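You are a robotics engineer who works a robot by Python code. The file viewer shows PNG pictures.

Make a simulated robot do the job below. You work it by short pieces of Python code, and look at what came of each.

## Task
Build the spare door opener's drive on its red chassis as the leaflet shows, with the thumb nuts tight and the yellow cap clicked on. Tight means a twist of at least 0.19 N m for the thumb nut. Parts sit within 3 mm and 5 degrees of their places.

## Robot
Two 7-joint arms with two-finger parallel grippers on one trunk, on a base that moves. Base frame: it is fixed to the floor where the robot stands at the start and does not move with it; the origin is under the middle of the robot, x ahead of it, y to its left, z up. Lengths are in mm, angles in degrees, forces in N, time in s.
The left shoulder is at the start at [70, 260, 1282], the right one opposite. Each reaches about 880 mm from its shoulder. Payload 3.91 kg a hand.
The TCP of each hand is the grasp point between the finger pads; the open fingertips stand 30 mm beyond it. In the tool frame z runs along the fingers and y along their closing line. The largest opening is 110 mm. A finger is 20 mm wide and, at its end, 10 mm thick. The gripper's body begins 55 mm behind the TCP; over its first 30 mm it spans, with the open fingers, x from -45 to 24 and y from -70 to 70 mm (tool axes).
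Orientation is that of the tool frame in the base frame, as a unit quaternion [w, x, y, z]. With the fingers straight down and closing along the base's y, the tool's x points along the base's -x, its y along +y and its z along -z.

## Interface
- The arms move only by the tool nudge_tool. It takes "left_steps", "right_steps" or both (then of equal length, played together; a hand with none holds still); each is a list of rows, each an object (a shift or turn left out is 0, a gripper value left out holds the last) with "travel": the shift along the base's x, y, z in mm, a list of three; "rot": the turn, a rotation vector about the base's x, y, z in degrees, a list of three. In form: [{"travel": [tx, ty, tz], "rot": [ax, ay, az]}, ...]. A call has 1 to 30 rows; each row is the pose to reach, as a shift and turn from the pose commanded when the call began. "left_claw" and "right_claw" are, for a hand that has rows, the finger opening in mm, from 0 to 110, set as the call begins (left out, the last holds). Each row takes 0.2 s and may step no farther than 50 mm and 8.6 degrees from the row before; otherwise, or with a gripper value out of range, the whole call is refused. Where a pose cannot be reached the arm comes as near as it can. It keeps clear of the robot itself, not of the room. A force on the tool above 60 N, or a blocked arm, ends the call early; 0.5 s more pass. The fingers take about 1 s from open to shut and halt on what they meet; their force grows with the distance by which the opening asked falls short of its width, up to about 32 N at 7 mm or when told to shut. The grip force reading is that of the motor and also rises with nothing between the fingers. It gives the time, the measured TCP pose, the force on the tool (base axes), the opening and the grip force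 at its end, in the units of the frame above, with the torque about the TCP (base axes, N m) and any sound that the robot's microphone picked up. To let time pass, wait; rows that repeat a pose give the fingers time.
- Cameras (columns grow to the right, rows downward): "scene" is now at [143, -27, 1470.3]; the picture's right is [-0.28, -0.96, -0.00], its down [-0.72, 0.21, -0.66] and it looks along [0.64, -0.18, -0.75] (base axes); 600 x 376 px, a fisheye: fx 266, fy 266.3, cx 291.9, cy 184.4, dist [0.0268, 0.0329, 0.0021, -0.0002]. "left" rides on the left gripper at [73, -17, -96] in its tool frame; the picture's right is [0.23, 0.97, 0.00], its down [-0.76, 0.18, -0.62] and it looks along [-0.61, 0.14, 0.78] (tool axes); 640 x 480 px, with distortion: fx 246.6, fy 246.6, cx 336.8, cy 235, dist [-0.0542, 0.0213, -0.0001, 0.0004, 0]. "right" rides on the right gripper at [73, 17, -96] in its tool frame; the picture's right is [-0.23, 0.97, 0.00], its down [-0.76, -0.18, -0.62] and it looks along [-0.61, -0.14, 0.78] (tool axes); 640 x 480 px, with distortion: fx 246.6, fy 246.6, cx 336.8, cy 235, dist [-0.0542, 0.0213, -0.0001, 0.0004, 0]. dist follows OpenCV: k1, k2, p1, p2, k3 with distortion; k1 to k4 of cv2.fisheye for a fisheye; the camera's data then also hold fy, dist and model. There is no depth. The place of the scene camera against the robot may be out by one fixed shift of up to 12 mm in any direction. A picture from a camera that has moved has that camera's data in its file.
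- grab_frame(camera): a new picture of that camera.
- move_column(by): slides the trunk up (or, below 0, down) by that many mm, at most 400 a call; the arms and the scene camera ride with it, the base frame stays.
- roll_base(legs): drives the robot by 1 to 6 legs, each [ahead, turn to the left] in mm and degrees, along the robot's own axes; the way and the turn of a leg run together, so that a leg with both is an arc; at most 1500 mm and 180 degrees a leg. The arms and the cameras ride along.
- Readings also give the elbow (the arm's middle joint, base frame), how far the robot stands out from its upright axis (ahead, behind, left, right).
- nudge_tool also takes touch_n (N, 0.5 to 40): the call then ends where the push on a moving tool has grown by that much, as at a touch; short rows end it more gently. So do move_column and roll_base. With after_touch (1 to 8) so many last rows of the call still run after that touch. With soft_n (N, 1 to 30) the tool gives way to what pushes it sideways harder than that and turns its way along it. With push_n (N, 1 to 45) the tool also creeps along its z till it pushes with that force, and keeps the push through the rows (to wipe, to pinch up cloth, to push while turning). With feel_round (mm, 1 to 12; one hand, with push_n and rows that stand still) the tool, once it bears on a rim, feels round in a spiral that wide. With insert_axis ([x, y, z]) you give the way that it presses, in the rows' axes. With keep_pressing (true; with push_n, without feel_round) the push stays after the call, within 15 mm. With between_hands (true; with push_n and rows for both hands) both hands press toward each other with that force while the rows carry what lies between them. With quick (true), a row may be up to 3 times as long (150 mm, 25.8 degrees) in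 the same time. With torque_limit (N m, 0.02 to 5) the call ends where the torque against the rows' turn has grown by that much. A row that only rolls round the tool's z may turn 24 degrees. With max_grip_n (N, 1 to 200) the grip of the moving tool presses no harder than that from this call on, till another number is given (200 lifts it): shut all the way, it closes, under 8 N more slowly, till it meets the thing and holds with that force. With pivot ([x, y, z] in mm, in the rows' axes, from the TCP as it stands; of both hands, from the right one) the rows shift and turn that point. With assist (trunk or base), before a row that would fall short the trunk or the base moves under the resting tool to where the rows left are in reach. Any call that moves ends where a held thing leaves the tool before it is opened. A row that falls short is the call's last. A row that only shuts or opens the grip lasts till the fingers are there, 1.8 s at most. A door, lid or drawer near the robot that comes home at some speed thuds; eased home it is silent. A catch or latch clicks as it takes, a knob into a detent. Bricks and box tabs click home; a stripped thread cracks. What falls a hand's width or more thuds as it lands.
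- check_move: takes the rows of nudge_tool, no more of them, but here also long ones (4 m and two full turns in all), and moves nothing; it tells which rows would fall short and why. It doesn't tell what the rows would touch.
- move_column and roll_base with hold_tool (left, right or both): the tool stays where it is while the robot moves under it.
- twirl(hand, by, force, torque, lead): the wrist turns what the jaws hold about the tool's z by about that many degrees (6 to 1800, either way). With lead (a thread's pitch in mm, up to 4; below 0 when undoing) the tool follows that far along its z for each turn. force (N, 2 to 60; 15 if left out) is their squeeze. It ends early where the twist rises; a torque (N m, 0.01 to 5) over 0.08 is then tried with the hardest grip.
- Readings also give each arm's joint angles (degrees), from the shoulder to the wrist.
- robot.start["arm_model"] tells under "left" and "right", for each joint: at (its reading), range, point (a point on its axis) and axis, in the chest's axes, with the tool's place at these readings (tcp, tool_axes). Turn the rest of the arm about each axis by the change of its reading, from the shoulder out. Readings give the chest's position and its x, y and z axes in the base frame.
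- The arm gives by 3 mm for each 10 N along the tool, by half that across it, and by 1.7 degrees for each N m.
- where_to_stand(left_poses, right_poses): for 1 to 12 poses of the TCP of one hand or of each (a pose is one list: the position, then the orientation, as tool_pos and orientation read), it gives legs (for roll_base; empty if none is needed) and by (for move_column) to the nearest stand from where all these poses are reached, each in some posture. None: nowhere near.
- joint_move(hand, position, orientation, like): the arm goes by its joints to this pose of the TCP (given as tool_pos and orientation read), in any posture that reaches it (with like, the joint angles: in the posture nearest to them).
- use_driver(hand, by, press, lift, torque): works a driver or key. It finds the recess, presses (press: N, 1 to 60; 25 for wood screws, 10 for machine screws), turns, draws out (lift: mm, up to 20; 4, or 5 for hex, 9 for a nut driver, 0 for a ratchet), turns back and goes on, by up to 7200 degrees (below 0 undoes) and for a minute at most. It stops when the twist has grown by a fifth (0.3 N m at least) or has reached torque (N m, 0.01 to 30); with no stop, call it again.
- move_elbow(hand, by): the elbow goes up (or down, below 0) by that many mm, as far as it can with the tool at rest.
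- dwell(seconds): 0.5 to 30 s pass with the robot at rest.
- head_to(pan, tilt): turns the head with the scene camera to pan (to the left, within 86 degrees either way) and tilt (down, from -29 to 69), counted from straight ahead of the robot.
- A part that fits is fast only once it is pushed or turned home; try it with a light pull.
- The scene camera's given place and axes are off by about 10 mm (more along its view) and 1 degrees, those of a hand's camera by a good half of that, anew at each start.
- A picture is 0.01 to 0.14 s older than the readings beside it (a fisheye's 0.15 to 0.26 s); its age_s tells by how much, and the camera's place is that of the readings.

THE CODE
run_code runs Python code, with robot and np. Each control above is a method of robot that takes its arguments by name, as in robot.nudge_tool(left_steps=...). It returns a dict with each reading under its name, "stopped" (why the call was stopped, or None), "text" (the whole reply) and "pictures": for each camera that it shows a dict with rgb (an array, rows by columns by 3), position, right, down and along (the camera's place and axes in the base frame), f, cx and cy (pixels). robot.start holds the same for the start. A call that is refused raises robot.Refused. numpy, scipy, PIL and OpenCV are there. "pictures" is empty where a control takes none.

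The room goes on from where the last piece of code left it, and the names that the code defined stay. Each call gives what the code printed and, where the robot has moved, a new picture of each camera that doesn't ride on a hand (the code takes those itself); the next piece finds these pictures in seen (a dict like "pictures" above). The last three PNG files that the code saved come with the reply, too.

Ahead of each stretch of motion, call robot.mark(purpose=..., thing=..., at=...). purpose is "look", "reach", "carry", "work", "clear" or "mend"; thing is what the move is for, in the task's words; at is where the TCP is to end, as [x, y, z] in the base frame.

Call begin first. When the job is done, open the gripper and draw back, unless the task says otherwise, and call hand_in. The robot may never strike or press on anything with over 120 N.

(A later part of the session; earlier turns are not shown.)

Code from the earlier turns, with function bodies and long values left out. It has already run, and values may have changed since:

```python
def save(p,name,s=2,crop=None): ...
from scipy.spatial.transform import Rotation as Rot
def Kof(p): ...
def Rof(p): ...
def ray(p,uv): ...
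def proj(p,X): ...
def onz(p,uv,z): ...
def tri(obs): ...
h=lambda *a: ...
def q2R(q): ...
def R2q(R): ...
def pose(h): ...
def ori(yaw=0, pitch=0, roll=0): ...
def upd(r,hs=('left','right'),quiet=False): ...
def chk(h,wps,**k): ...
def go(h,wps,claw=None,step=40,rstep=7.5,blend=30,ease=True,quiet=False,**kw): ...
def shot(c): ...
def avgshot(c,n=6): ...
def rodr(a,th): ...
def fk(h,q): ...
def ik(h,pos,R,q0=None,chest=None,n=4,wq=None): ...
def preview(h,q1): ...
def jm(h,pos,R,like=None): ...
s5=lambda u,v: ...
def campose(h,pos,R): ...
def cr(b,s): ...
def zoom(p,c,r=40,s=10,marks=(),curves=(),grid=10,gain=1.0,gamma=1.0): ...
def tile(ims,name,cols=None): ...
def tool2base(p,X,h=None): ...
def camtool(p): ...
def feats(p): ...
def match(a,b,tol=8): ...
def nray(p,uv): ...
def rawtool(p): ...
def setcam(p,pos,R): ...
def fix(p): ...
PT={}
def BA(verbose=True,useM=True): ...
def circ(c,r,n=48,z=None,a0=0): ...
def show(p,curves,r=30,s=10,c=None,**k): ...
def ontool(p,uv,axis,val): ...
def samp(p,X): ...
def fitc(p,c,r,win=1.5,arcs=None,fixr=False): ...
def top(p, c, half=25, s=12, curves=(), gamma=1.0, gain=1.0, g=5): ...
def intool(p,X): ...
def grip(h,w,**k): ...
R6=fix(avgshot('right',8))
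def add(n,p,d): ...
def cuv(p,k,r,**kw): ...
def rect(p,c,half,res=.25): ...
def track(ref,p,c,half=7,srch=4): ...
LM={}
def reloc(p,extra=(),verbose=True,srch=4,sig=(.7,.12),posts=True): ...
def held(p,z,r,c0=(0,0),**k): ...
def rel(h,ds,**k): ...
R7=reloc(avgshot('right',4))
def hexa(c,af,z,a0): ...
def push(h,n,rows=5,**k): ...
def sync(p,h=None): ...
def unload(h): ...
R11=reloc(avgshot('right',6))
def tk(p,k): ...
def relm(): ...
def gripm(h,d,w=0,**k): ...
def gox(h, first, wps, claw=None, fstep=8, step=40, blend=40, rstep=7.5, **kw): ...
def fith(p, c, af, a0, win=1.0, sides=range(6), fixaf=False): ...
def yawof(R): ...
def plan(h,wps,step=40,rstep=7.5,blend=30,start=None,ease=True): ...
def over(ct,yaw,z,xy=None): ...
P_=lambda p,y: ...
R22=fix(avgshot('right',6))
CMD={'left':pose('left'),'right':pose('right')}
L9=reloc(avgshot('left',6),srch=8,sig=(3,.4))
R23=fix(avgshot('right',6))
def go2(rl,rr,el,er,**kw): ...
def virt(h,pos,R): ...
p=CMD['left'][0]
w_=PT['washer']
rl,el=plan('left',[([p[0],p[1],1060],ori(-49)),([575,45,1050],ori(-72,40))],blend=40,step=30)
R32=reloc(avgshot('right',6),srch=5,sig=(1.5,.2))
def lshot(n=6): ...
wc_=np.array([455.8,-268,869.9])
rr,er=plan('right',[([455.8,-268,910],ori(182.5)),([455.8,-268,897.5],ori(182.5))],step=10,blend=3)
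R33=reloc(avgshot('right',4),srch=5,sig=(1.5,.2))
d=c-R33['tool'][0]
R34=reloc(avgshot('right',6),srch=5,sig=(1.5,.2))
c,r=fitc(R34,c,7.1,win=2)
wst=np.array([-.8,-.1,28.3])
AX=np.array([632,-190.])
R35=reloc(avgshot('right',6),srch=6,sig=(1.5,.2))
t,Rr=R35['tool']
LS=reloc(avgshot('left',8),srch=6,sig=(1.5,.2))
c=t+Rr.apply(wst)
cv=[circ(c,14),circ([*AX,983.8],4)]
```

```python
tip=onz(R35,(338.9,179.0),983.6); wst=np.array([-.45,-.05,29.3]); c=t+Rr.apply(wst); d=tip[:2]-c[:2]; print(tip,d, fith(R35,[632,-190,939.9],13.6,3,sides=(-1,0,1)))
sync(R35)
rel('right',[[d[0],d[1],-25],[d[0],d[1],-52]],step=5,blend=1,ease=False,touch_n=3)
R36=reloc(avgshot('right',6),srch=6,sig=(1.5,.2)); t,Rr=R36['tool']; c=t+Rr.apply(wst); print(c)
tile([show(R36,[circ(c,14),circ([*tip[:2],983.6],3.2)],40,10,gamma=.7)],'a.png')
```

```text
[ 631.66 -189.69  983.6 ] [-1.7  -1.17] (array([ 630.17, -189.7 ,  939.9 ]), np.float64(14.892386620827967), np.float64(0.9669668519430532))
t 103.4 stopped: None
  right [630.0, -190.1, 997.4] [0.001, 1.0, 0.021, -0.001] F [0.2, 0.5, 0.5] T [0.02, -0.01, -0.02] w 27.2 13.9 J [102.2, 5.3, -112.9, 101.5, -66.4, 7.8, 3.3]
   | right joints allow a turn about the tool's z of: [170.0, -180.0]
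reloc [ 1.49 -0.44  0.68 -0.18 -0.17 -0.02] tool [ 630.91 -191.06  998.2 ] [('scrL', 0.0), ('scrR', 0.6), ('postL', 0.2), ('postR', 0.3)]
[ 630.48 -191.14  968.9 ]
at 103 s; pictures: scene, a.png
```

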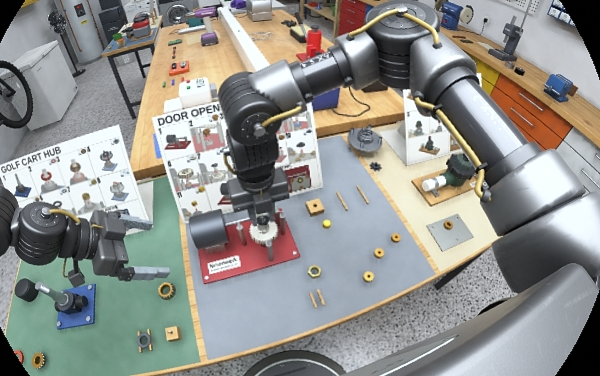

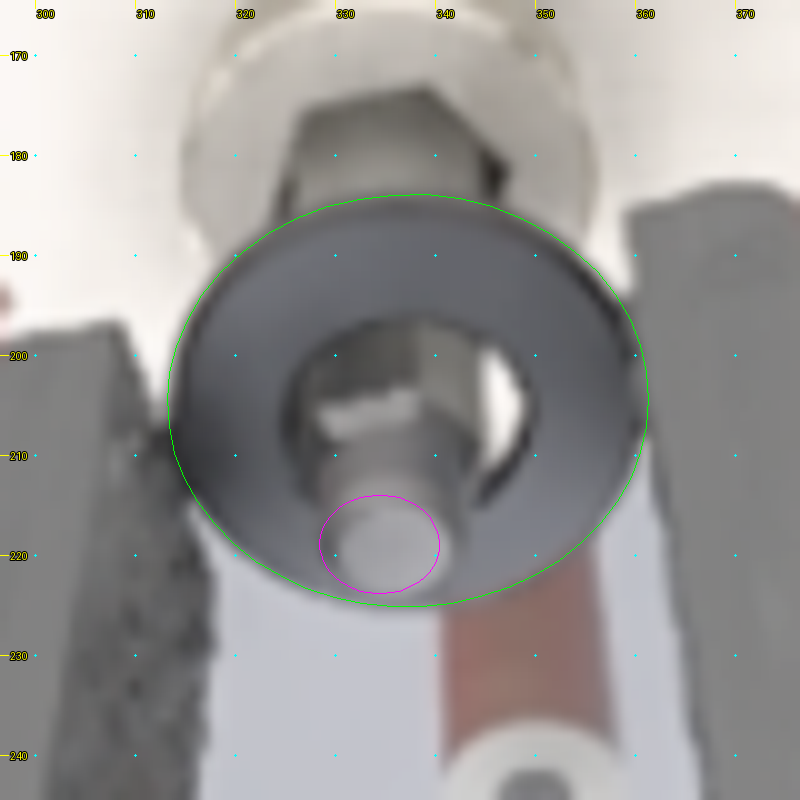

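```python
rel('right',[[.8,1.2,-3],[.9,1.2,-24.5]],step=4,blend=1,ease=False,touch_n=3)
R37=reloc(avgshot('right',4),srch=6,sig=(1.5,.2)); t,Rr=R37['tool']; c=t+Rr.apply(wst); print(c); sync(R37)
assert c[2]<946.5
robot.mark(purpose='clear',thing='washer',at=[t[0],t[1],1040])
grip('right',40)
R38=reloc(avgshot('right',4),srch=6,sig=(1.5,.2))
tile([show(R37,[circ(c,14)],40,10,gamma=.7),show(R38,[circ(c,14,z=942.5)],40,10,gamma=.7)],'a.png')
reloc(R23,srch=6,sig=(2,.3))
pl={}
for k,xy in {'hL':(533.8,-651.3),'hR':(533.9,-755.3),'hF':(472,-703.2)}.items():
    a=fitc(R22,[*xy,863],3.7)[0]; b=fitc(R23,[*xy,863],3.7,win=3); X,res=tri([(R22,proj(R22,a)),(R23,proj(R23,b[0]))]); print(k,a,b,X,res); pl[k]=a
print(tri([(R22,proj(R22,[527,-707.5,863])),(R23,(330.5,65))]))
tile([top(R23,[520,-703,863],70,7,g=10)],'b.png')
print(PT['postL'],PT['postR'],PT['postF'],PT['studL'],PT['studR'],PT['studF'])
```

```text
t 105.3 stopped: None
  right [631.7, -187.7, 973.2] [0.001, 1.0, 0.02, -0.001] F [0.7, -0.2, 0.1] T [-0.01, 0.03, -0.06] w 27.2 14.4 J [99.5, 4.5, -114.3, 99.5, -65.4, 5.5, 2.2]
   | right joints allow a turn about the tool's z of: [170.0, -180.0]
reloc [ 1.31 -1.59  0.48 -0.2  -0.18  0.08] tool [ 632.53 -189.24  973.56] [('scrR', 0.6), ('postL', 0.1), ('postR', 0.3)]
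[ 632.1  -189.33  944.26]
t 105.8 stopped: None
  right [631.9, -187.4, 973.0] [0.001, 1.0, 0.02, -0.001] F [-0.5, -0.5, 0.5] T [0.0, -0.03, 0.01] w 40.2 0.1 J [99.4, 4.5, -114.3, 99.4, -65.4, 5.6, 2.1]
   | right joints allow a turn about the tool's z of: [170.0, -180.0]
reloc [ 1.32 -1.53  0.49 -0.21 -0.19  0.06] tool [ 632.78 -188.88  973.38] [('scrR', 0.7), ('postL', 0.1), ('postR', 0.3)]
reloc [0. 0. 0. 0. 0. 0.] tool [ 577.18 -698.62 1109.34] []
hL [ 533.79 -651.33  863.  ] (array([ 534.36, -651.23,  863.  ]), np.float64(3.5284017466067445)) [ 534.27 -651.33  862.44] [array([0.1, 0.1]), array([-0.1, -0.1])]
hR [ 533.64 -755.35  863.  ] (array([ 534.19, -755.04,  863.  ]), np.float64(3.587962142764172)) [ 534.03 -755.34  862.63] [array([0.2, 0.1]), array([-0.2, -0.2])]
hF [ 471.69 -703.07  863.  ] (array([ 472.47, -703.08,  863.  ]), np.float64(3.5811730210164896)) [ 472.22 -703.29  862.04] [array([0.2, 0.1]), array([-0.2, -0.2])]
(array([ 522.19, -703.19,  872.2 ]), [array([0.2, 0.1]), array([-0.2, -0.2])])
[ 641.17 -136.98  947.22] [ 645.88 -240.83  947.57] [ 581.66 -191.88  947.21] [ 641.57 -136.65  962.5 ] [ 645.93 -240.77  963.39] [ 581.71 -191.83  963.02]
at 106 s; pictures: scene, a.png, b.png
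```

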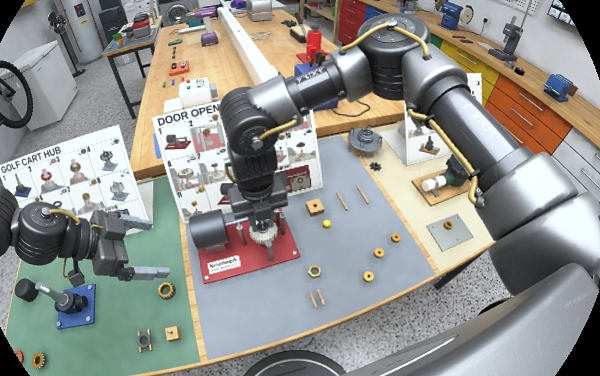

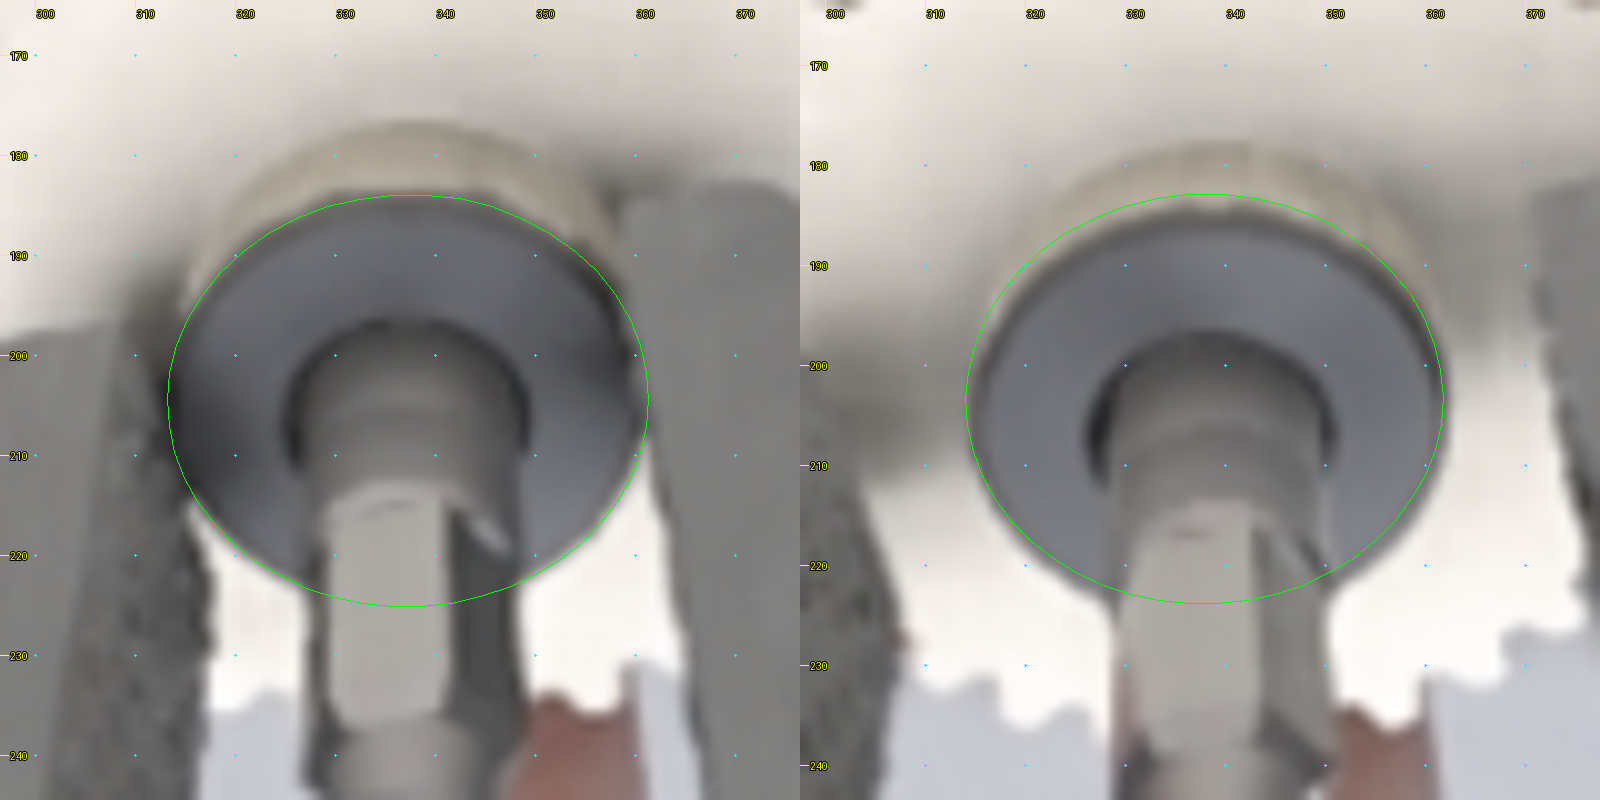

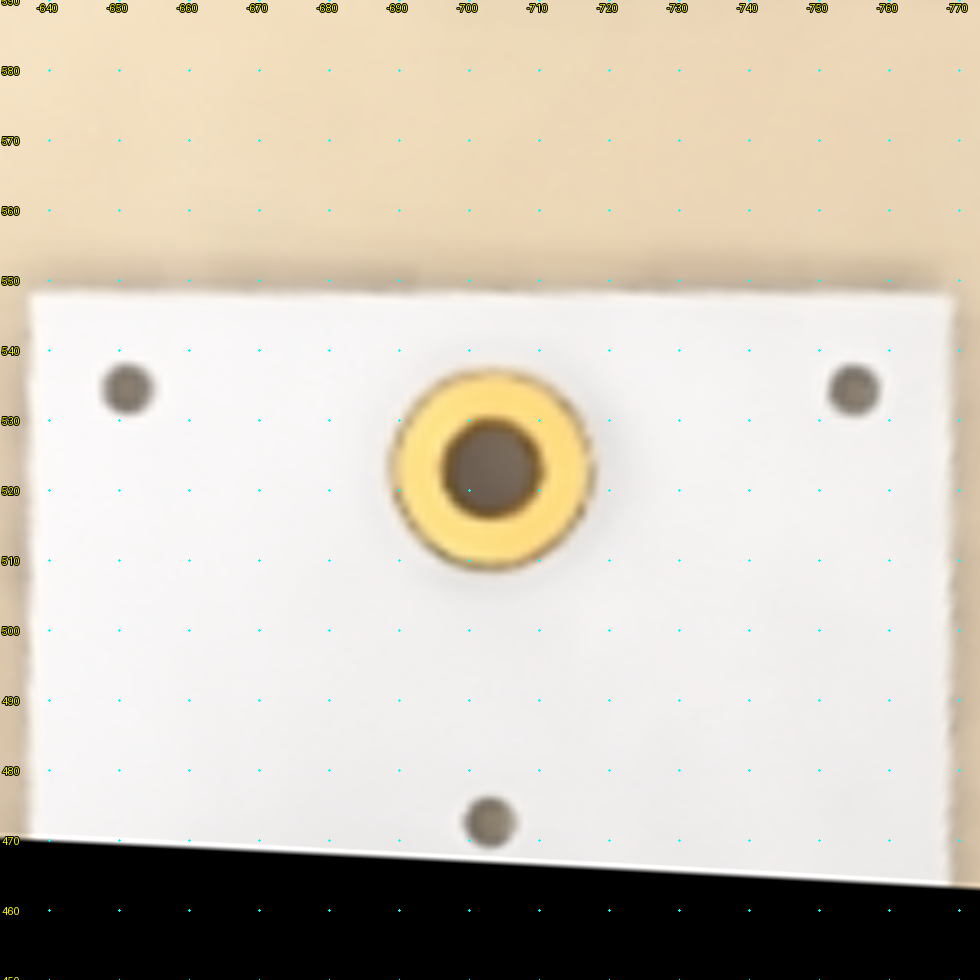

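```python
sync(R38); p=CMD['right'][0]; pb=np.array([522.2,-703.2,872.5])
robot.mark(purpose='reach',thing='top plate',at=[522.2,-703.2,897])
gox('right',[0,0,15],[([p[0],p[1]-5,1055],ori(178)),([522.2,-690,975],ori(90)),([522.2,-703.2,925],ori(90))],claw=42,fstep=15,blend=40,step=42)
R39=fix(avgshot('right',6)); sync(R39)
def plate(p,c0,yaw,zt,win=2.0,keys='LRF'):
    # c0: bush axis xy, zt: plate top z; returns hole centres on the plate's mid plane
    H={'L':(12,52),'R':(12,-52),'F':(-50,0)}; a=np.radians(yaw); M=np.array([[np.cos(a),-np.sin(a)],[np.sin(a),np.cos(a)]]); out={}
    for k in keys: out[k]=fitc(p,[*(np.array(c0[:2])+M@H[k]),zt],3.6,win=win)
    A=np.array([H[k] for k in keys],float);B=np.array([out[k][0][:2] for k in keys]); A0=A-A.mean(0);B0=B-B.mean(0)
    a=np.arctan2((A0[:,0]*B0[:,1]-A0[:,1]*B0[:,0]).sum(),(A0*B0).sum()); M=np.array([[np.cos(a),-np.sin(a)],[np.sin(a),np.cos(a)]])
    return B.mean(0)-M@A.mean(0),np.degrees(a),np.sqrt((B0**2).sum()/(A0**2).sum()),out
c,r=fitc(R39,pb,7,win=3); print(c,r,R39['tool'][0]); print(plate(R39,c,0,863))
tile([top(R39,[510,-703,863],70,7,g=10)],'b.png')
```

```text
t 110.1 stopped: None
  right [520.4, -703.5, 923.7] [0.003, 0.708, -0.706, 0.001] F [0.2, -0.9, 0.5] T [0.0, 0.02, -0.01] w 43.0 0.0 J [101.9, 80.3, -125.0, 105.1, -67.2, -4.3, 23.7]
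   | right joints allow a turn about the tool's z of: [150.0, -190.0]
[ 520.32 -701.52  872.5 ] 7.099938538173035 [ 519.61 -703.37  924.11]
(array([ 520.26, -701.82]), np.float64(-0.1414545654860086), np.float64(0.9990222090241948), {'L': (array([ 532.42, -649.87,  863.  ]), np.float64(3.4552530814893427)), 'R': (array([ 532.07, -753.76,  863.  ]), np.float64(3.6595615678887987)), 'F': (array([ 470.29, -701.77,  863.  ]), np.float64(3.5420277595388683))})
at 110 s; pictures: scene, b.png
```

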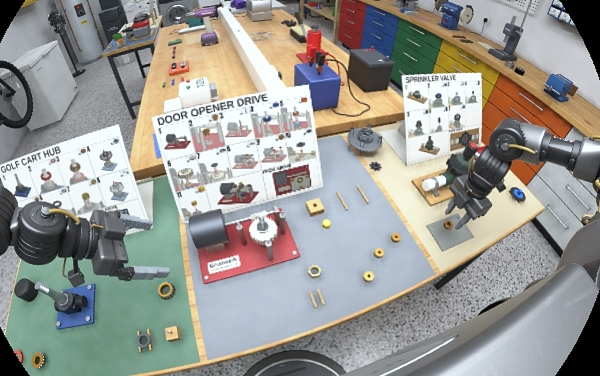

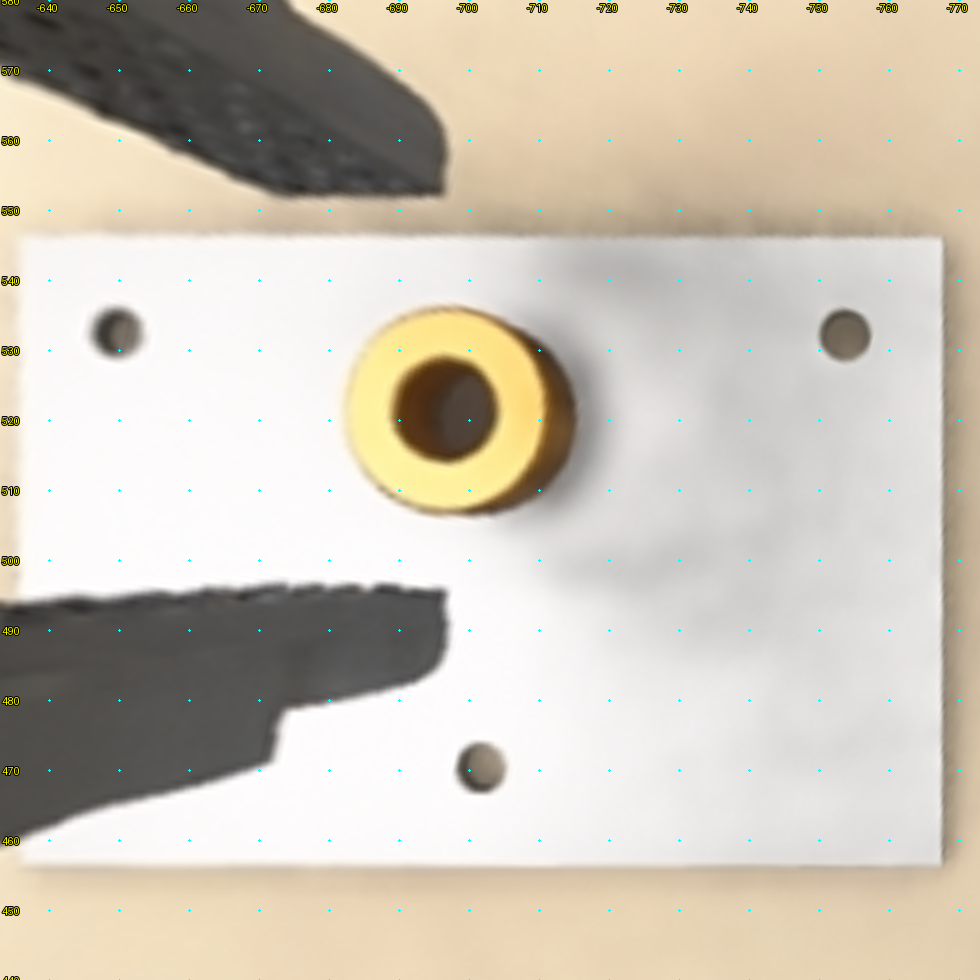

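```python
pb=np.array([520.3,-701.7,872.5])
go('right',[([520.3,-701.7,910],ori(90)),([520.3,-701.7,896.5],ori(90))],step=5,blend=2,ease=False,touch_n=3)
R40=fix(avgshot('right',4)); c=fitc(R40,pb,7.1,win=3)[0]; print(intool(R40,c))
d=c-R40['tool'][0]; d[2]=0; assert np.abs(d).max()<3.5
gripm('right',d if np.abs(d).max()>.8 else [0,0,0],max_grip_n=200)
R41=fix(avgshot('right',6)); sync(R41); c=fitc(R41,c,7.1,win=2)[0]; print(intool(R41,c))
res=plate(R41,c,0,863,keys='LRF'); print(res,intool(R41,[*res[0],863]),yawof(R41['tool'][1]))
tile([top(R41,[510,-703,863],70,7,g=10)],'b.png')
```

```text
t 111.7 stopped: None
  right [522.2, -701.2, 898.3] [0.0, 0.708, -0.706, 0.0] F [0.4, -0.4, 0.8] T [-0.01, -0.01, -0.02] w 43.0 0.1 J [93.3, 79.1, -120.9, 102.7, -62.7, -5.1, 22.4]
   | right joints allow a turn about the tool's z of: [150.0, -190.0]
[-0.43  0.69 25.57]
t 112.7 stopped: None
  right [521.2, -701.3, 898.0] [-0.001, 0.708, -0.706, -0.001] F [0.8, -0.4, 0.3] T [-0.03, 0.15, -0.01] w 27.5 32.0 J [93.2, 79.2, -120.9, 102.8, -62.7, -5.2, 22.4]
   | right joints allow a turn about the tool's z of: [150.0, -190.0]
[-0.71 -0.24 25.61]
(array([ 520.69, -701.26]), np.float64(-0.09885629275418273), np.float64(1.0034420414744205), {'L': (array([ 532.9 , -649.05,  863.  ]), np.float64(3.43236891929111)), 'R': (array([ 532.61, -753.41,  863.  ]), np.float64(3.698739057774893)), 'F': (array([ 470.55, -701.26,  863.  ]), np.float64(3.5930969132909536))}) [-0.29 -0.16 35.11] -269.8569047851728
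at 113 s; pictures: scene, b.png
```

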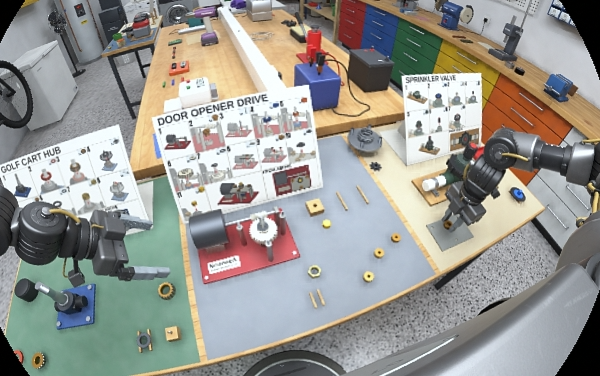

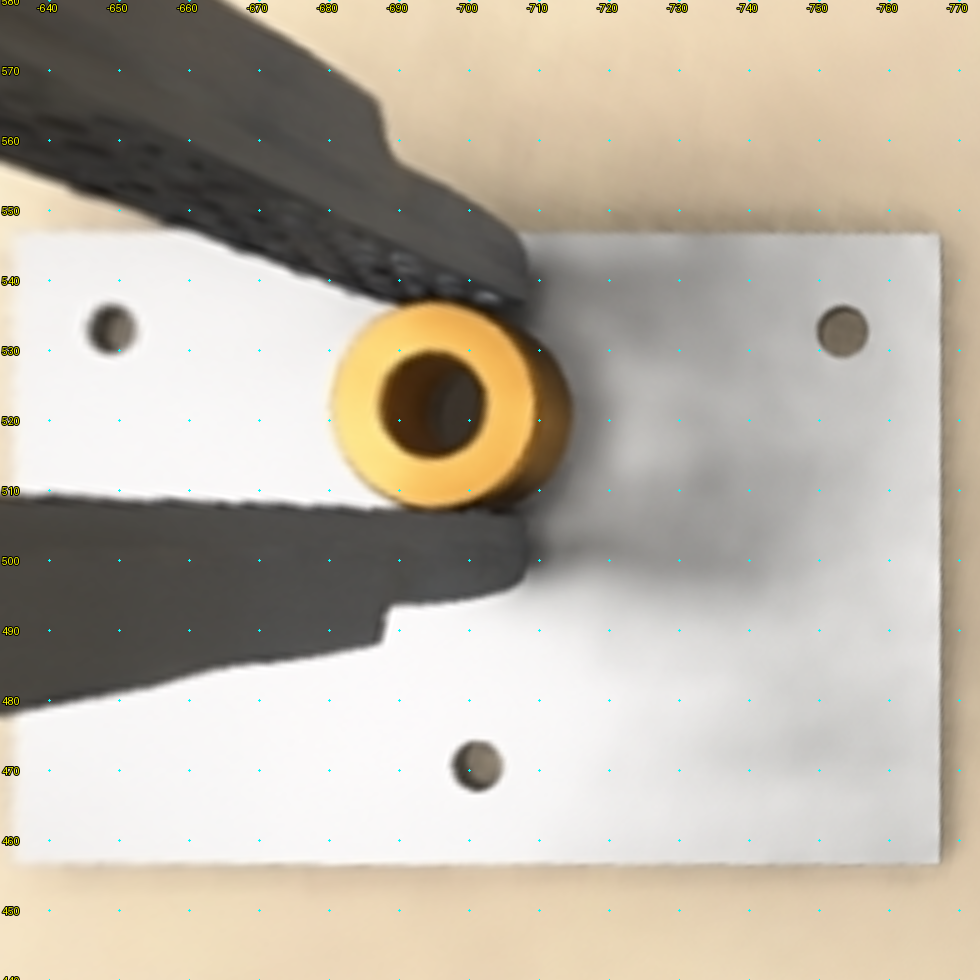

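```python
LM.pop('washer',None)
LM['scrB']=(R11,onz(R11,(444.8,163),871.1),7); LM['corR']=(R7,onz(R7,(203,70),866),7); LM['corB']=(R11,onz(R11,(431,169),866),7)
PAX=np.array([631.7,-189.4]); pt_=np.array([-.1,-.15,34.6])
robot.mark(purpose='carry',thing='top plate',at=list(over(pt_,92.8,985,PAX)))
gox('right',[0,0,12],[([528,-680,985],ori(90.5)),(over(pt_,92.8,1062,PAX)+[-20,-90,0],ori(92.8)),(over(pt_,92.8,1058,PAX),ori(92.8)),(over(pt_,92.8,1032,PAX),ori(92.8))],fstep=6,blend=50,step=36)
R42=reloc(avgshot('right',6),srch=6,sig=(1.5,.2),posts=False); t,Rr=R42['tool']; c=t+Rr.apply(pt_)
res=plate(R42,c,2.6,c[2]); print(res,intool(R42,[*res[0],c[2]]),CMD['right'][0])
L15=lshot()
save(R42,'a.png',2,(0,0,640,400))
def pout(c,yaw,z):
    a=np.radians(yaw); M=np.array([[np.cos(a),-np.sin(a)],[np.sin(a),np.cos(a)]]); q=np.array([[26,66],[26,-66],[-64,-66],[-64,66],[26,66]])@M.T+c[:2]
    q=np.concatenate([np.linspace(q[i],q[i+1],10) for i in range(4)]); return np.c_[q,np.full(len(q),z)]
tile([show(L15,[pout(res[0],res[1],c[2]),circ([*PAX,983.6],4)]+[circ(PT[k],3) for k in('studF','studL','studR')],(64,45),10,c=(305,205))],'b.png')
```

```text
t 117.7 stopped: None
  right [634.0, -190.6, 1029.7] [-0.001, 0.725, -0.689, 0.001] F [-0.1, -0.5, -3.4] T [0.01, -0.06, 0.02] w 27.5 32.1 J [106.1, 5.7, -111.5, 102.2, -67.5, 11.4, 93.3]
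   | right joints allow a turn about the tool's z of: [80.0, -280.0]
reloc [ 0.44 -1.13  0.08 -0.06 -0.02 -0.02] tool [ 633.98 -190.62 1029.74] [('scrB', 0.1)]
(array([ 634.28, -190.65]), np.float64(2.729385810912778), np.float64(0.9977154869286388), {'L': (array([ 643.83, -138.23,  995.14]), np.float64(3.370026092206798)), 'R': (array([ 648.65, -241.83,  995.14]), np.float64(3.6484987192856977)), 'F': (array([ 584.38, -193.13,  995.14]), np.float64(3.6055610328370307))}) [-0.01 -0.15 34.6 ] [ 631.56 -189.51 1032.  ]
at 118 s; pictures: scene, a.png, b.png
```

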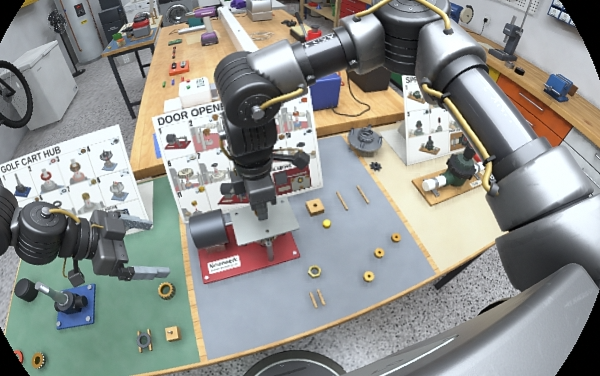

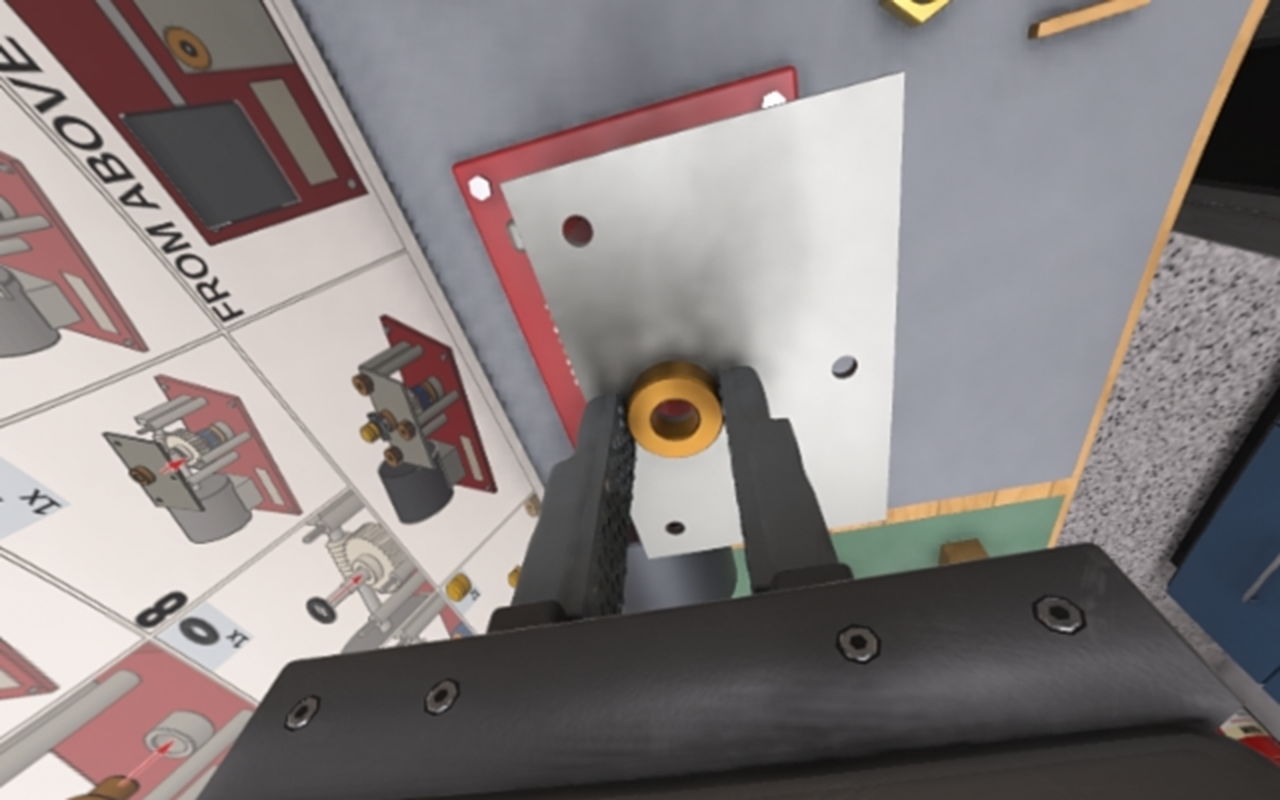

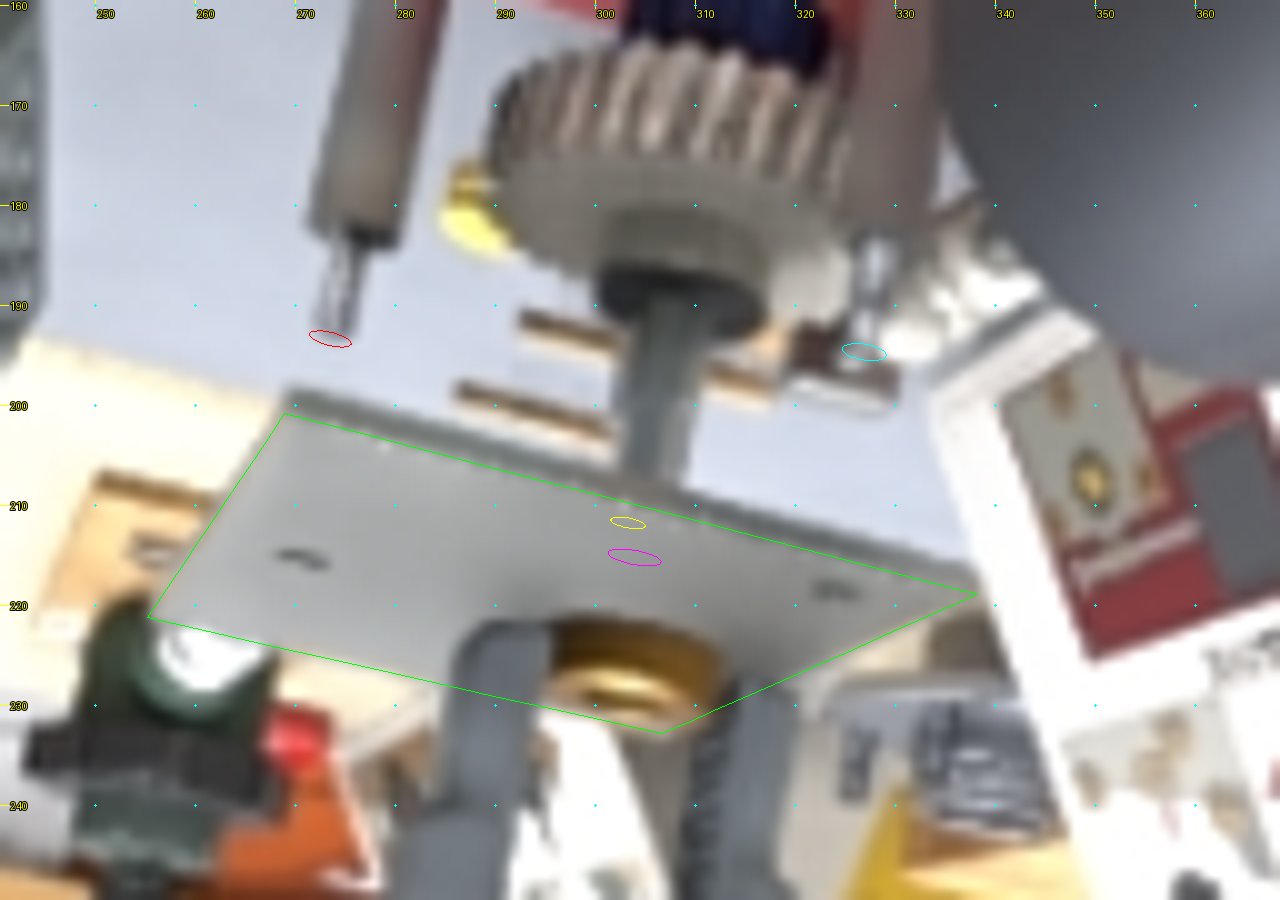

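```python
sync(R42)
rel('right',[[-2.5,1.25,-3.5],[-2.5,1.25,-26.5]],step=4.5,blend=1,ease=False,touch_n=3)
R43=reloc(avgshot('right',6),srch=6,sig=(1.5,.2),posts=False); t,Rr=R43['tool']; c=t+Rr.apply([0,-.15,34.6]); print(c)
Ht={k:intool(R42,v[0]) for k,v in res[3].items()}
ims=[]
for k in 'RF':
    hc=t+Rr.apply(Ht[k]); print(k,hc,PT['stud'+k]); ims.append(top(R43,PT['stud'+k],8,40,curves=[circ(hc,3.6),circ(hc,3.5,z=963.2),circ(PT['stud'+k],2.2)],g=1))
tile(ims,'a.png')
```

```text
t 119.5 stopped: None
  right [630.0, -187.8, 1005.5] [-0.001, 0.725, -0.689, 0.001] F [-0.1, -0.3, -4.4] T [-0.01, -0.05, -0.02] w 27.5 32.7 J [103.9, 4.8, -113.6, 101.9, -65.5, 8.9, 93.7]
   | right joints allow a turn about the tool's z of: [80.0, -280.0]
reloc [ 0.65 -1.61  0.15 -0.07 -0.03 -0.03] tool [ 630.49 -189.04 1005.31] [('scrB', 0.1)]
[ 630.79 -189.09  970.71]
R [ 645.21 -240.24  970.72] [ 645.93 -240.77  963.39]
F [ 580.9  -191.61  970.71] [ 581.71 -191.83  963.02]
at 120 s; pictures: scene, a.png
```

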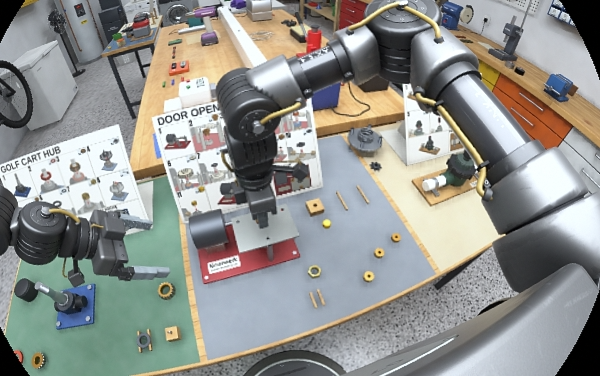

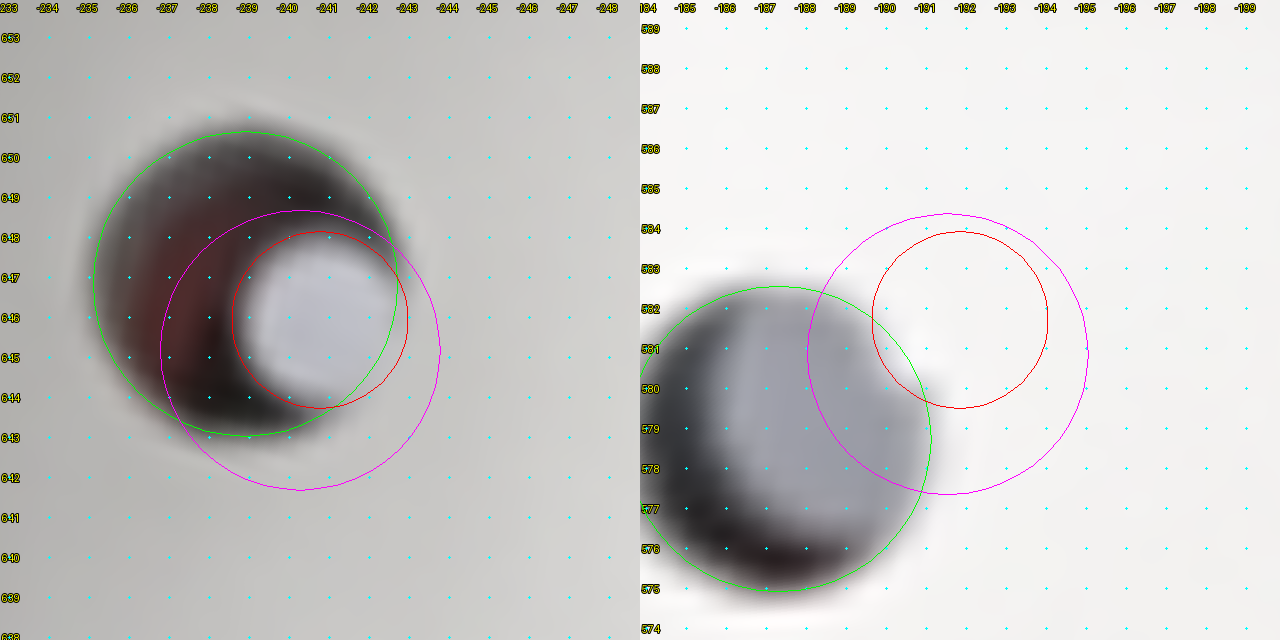

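```python
rel('right',[[.7,-.45,-1.5],[.7,-.5,-22.5]],step=3,blend=.5,ease=False,touch_n=8)
R44=reloc(avgshot('right',6),srch=6,sig=(1.5,.2),posts=False); t,Rr=R44['tool']; c=t+Rr.apply([0,-.15,34.6]); print(c)
L15=lshot(); save(R44,'a.png',3,(200,0,500,300))
tile([show(L15,[pout(PAX,2.6,951.3)],(64,45),10,c=(305,195))],'b.png')
```

```text
t 121.9 stopped: stopped in row 8 (right hand): the force on the tool changed by as much as was asked; the commanded pose now lies on the row's line, as far along as the tool got
  right [630.6, -188.6, 984.8] [0.0, 0.725, -0.689, 0.0] F [-0.3, -0.8, -2.5] T [0.0, -0.01, 0.0] w 27.5 32.1 J [101.6, 4.6, -114.6, 100.8, -64.9, 7.0, 92.8]
   | right joints allow a turn about the tool's z of: [80.0, -270.0]
   | stopped in row 8 (right hand): the force on the tool changed by as much as was asked; the commanded pose now lies on the row's line, as far along as the tool got
reloc [ 1.11 -2.13  0.33 -0.08 -0.05 -0.04] tool [ 631.25 -189.96  985.24] [('scrB', 0.1)]
[ 631.51 -190.    950.64]
at 122 s; pictures: scene, a.png, b.png
```

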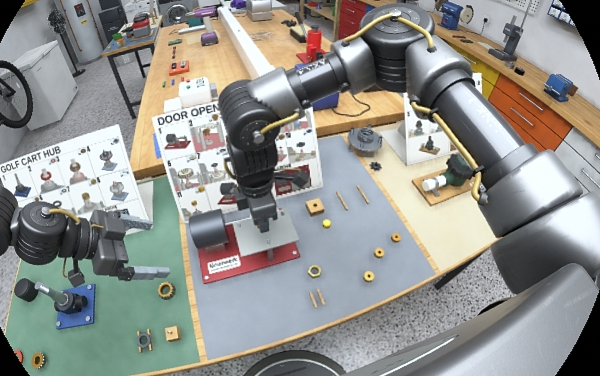

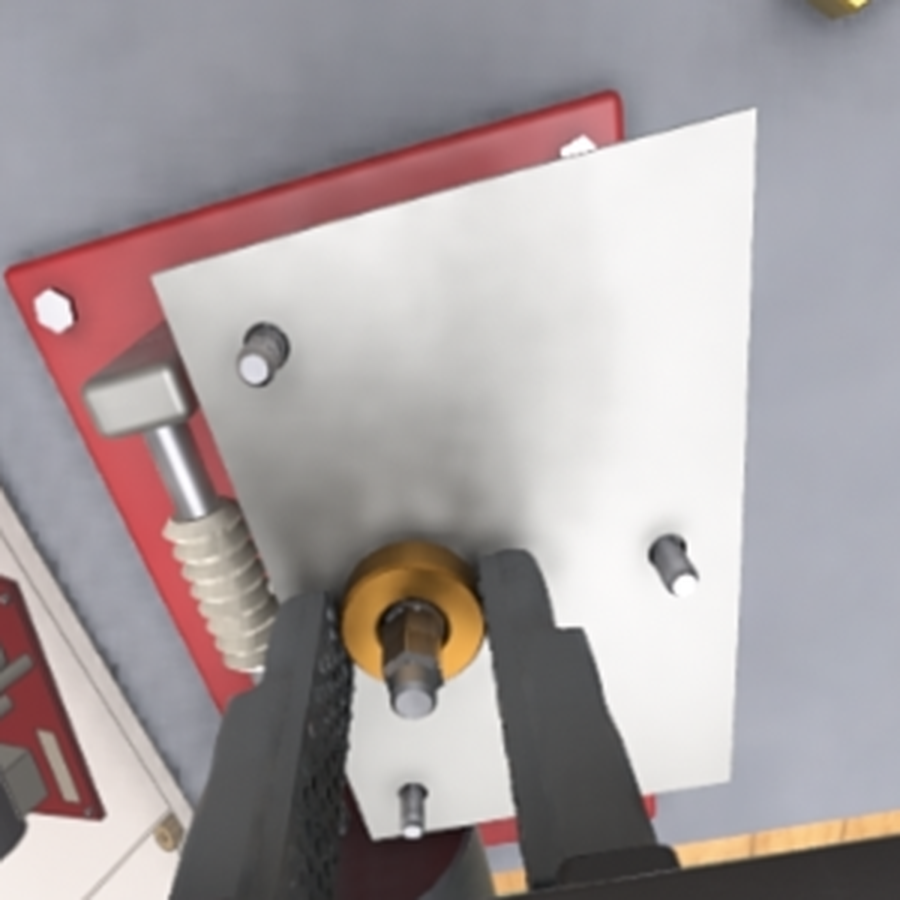

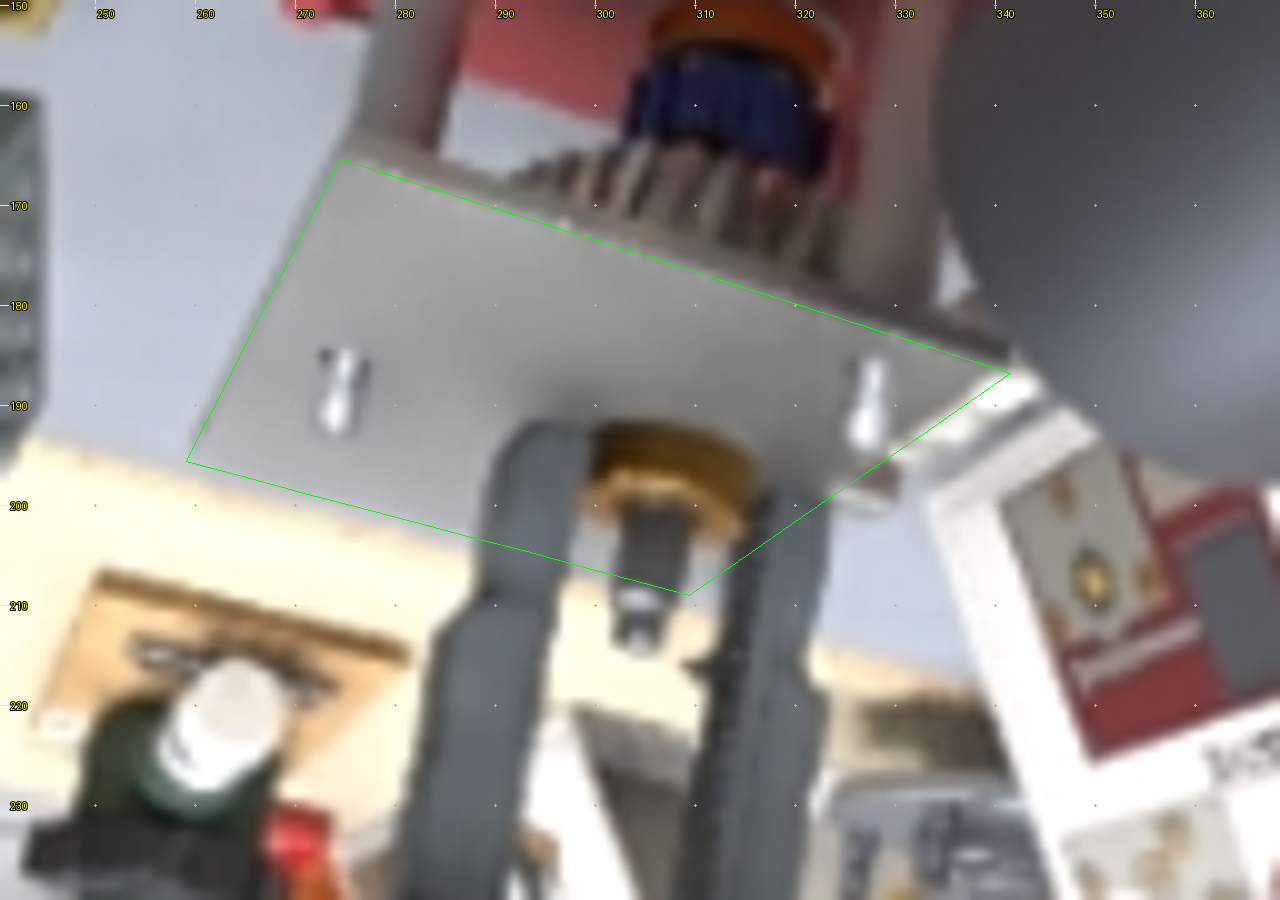

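```python
sync(R44); p=CMD['right'][0]; nA=PT['nutA']
robot.mark(purpose='clear',thing='top plate',at=[p[0],p[1],1030])
grip('right',40)
robot.mark(purpose='reach',thing='thumb nut',at=[nA[0],nA[1],895.5])
gox('right',[0,0,15],[([p[0],p[1]-3,1052],ori(97)),([nA[0]+15,nA[1]+15,985],ori(140)),([nA[0],nA[1],922],ori(145))],fstep=15,blend=30,step=38)
def picknut(k,yaw,zt=895.5,rn=12.7):
    P1=reloc(avgshot('right',4),srch=5,sig=(1.5,.2),posts=False); sync(P1); LM.pop(k,None)
    c=fitc(P1,PT[k],4.2,win=3)[0]; c,r=fitc(P1,c,4.2,win=1); print('nut',c,r)
    assert np.linalg.norm(c-PT[k])<5
    go('right',[([c[0],c[1],908],ori(yaw)),([c[0],c[1],zt],ori(yaw))],step=10,blend=3,quiet=True)
    P2=reloc(avgshot('right',4),srch=5,sig=(1.5,.2),posts=False); c=fitc(P2,c,4.2,win=3)[0]; print(intool(P2,c))
    d=c-P2['tool'][0]; d[2]=0; assert np.abs(d).max()<3.5
    gripm('right',d if np.abs(d).max()>.7 else [0,0,0],max_grip_n=20)
    P3=reloc(avgshot('right',6),srch=5,sig=(1.5,.2),posts=False); sync(P3); c,r=fitc(P3,c,4.2,win=2); c2,r2=fitc(P3,c,rn,win=1)
    print(intool(P3,c),r,intool(P3,c2),r2)
    tile([top(P3,c,20,16,gamma=.8,curves=[circ(c,r),circ(c,rn),circ(c,rn,z=860.3)])],'b.png')
    return intool(P3,(c+c2)/2)
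nt=picknut('nutA',145)
print('motor face',tri([(R6,(449,230)),(L9,(388.5,78))]))
```

```text
t 122.6 stopped: None
  right [629.9, -189.3, 984.7] [0.0, 0.725, -0.689, 0.001] F [0.0, 1.0, 0.0] T [0.01, -0.01, -0.03] w 39.5 0.1 J [101.6, 4.6, -114.6, 101.0, -64.9, 6.9, 92.9]
   | right joints allow a turn about the tool's z of: [80.0, -270.0]
t 126.2 stopped: None
  right [465.5, -404.8, 923.9] [0.002, 0.953, -0.303, -0.001] F [-0.9, -0.4, 0.1] T [-0.01, -0.01, 0.05] w 39.5 0.1 J [101.9, 29.1, -141.4, 141.8, -50.2, -26.1, 44.0]
   | right joints allow a turn about the tool's z of: [130.0, -220.0]
reloc [ 1.06 -0.13 -0.13 -0.01 -0.01 -0.04] tool [ 466.08 -404.62  922.46] [('hex', 0.0)]
nut [ 465.19 -402.14  872.14] 3.9653340519748475
reloc [ 1.52 -0.81 -1.11 -0.05  0.01 -0.07] tool [ 465.34 -399.58  895.43] [('hex', 0.1)]
[ 0.92  1.31 23.3 ]
t 128.7 stopped: None
  right [464.6, -400.9, 895.6] [0.001, 0.954, -0.299, 0.002] F [-0.6, 0.0, 0.1] T [-0.01, -0.01, 0.02] w 24.1 18.0 J [91.1, 33.7, -131.0, 138.9, -60.4, -28.8, 42.5]
   | right joints allow a turn about the tool's z of: [130.0, -210.0]
reloc [ 1.16 -0.29 -0.37 -0.02 -0.   -0.05] tool [ 464.92 -401.82  895.55] [('hex', 0.0)]
[ 0.15 -0.19 23.41] 4.085377785762813 [ 0.21 -0.22 23.42] 12.254531805386552
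motor face (array([ 656.35, -113.84,  946.47]), [array([ 0., -0.]), array([0., 0.])])
at 129 s; pictures: scene, b.png
```

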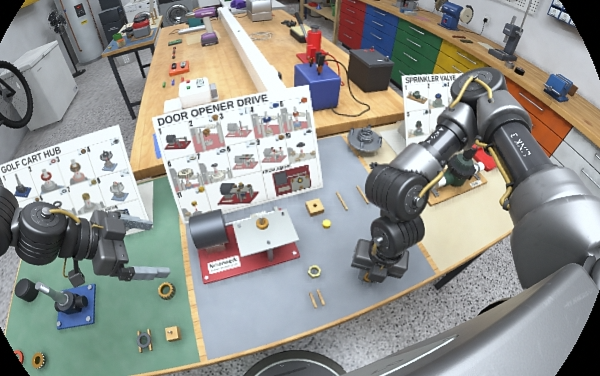

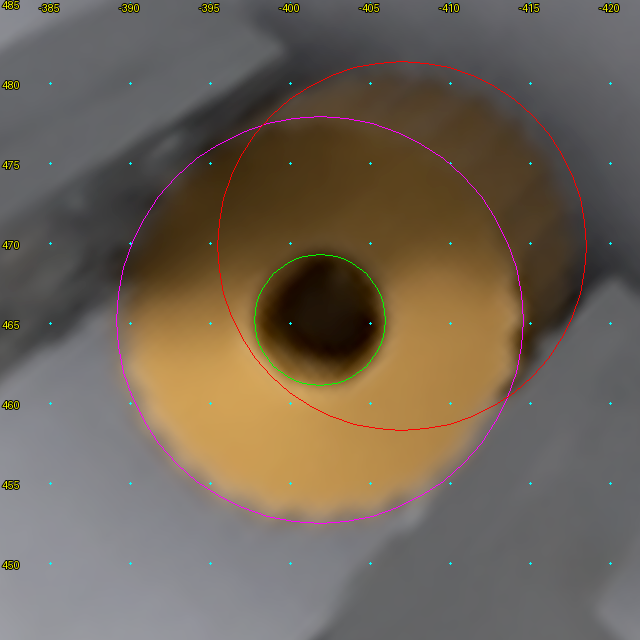

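```python
def studfit(p,k,win=2.5):
    c=PT[k].copy(); c[2]=963.1
    # brightest/most uniform disc search, then edge fit
    best=None
    for dx in np.arange(-3,3.1,.5):
        for dy in np.arange(-3,3.1,.5):
            cc=c+[dx,dy,0]; a=samp(p,circ(cc,1.5,16)).mean(1); b_=samp(p,circ(cc,2.6,16)).mean(1); s=np.percentile(a-b_,30)-a.std()
            if best is None or s>best[0]: best=(s,cc)
    return fitc(p,best[1],2.0,win=.7)
def nutto(k,yaw,nt,via):
    s=PT[k]; robot.mark(purpose='carry',thing='thumb nut',at=list(over(nt,yaw,995,s)))
    gox('right',[0,0,10],via+[(over(nt,yaw,1050,s),ori(yaw)),(over(nt,yaw,1032,s),ori(yaw))],fstep=10,blend=40,step=38)
    P1=reloc(avgshot('right',6),srch=5,sig=(1.5,.2),posts=False); t,Rr=P1['tool']; sync(P1)
    hc,ht,hr=held(P1,nt[2],4.1,nt[:2],win=1); sc,sr=studfit(P1,k); print('nut',hc,ht,hr,'stud',sc,sr,'tilt',Rr.apply([0,0,57.3])[:2])
    tile([show(P1,[circ(hc,12.5),circ(sc,sr)],50,8,c=(336,190)),top(P1,sc,10,40,curves=[circ(sc,sr)],g=2)],'a.png')
    return P1,sc[:2]-hc[:2]
P1,d=nutto('studF',180,nt,[([490,-385,985],ori(152)),([570,-230,1052],ori(176))]); print(d)
```

```text
t 131.6 stopped: None
  right [581.6, -190.9, 1032.7] [-0.001, 1.0, -0.001, 0.002] F [-0.1, 0.0, -0.4] T [-0.01, -0.02, 0.0] w 24.2 18.0 J [109.0, 5.3, -112.9, 114.2, -63.3, 8.9, 17.7]
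   | right joints allow a turn about the tool's z of: [150.0, -190.0]
reloc [ 1.85 -0.9  -0.76 -0.08 -0.1  -0.05] tool [ 582.59 -191.3  1031.16] [('scrL', 0.3), ('lab2', 0.4)]
nut [ 582.87 -191.09 1007.75] [ 0.17 -0.19 23.41] 4.144411272943762 stud [ 582.27 -191.8   963.1 ] 1.8013846771437105 tilt [0.25 0.04]
[-0.59 -0.71]
at 132 s; pictures: scene, a.png
```

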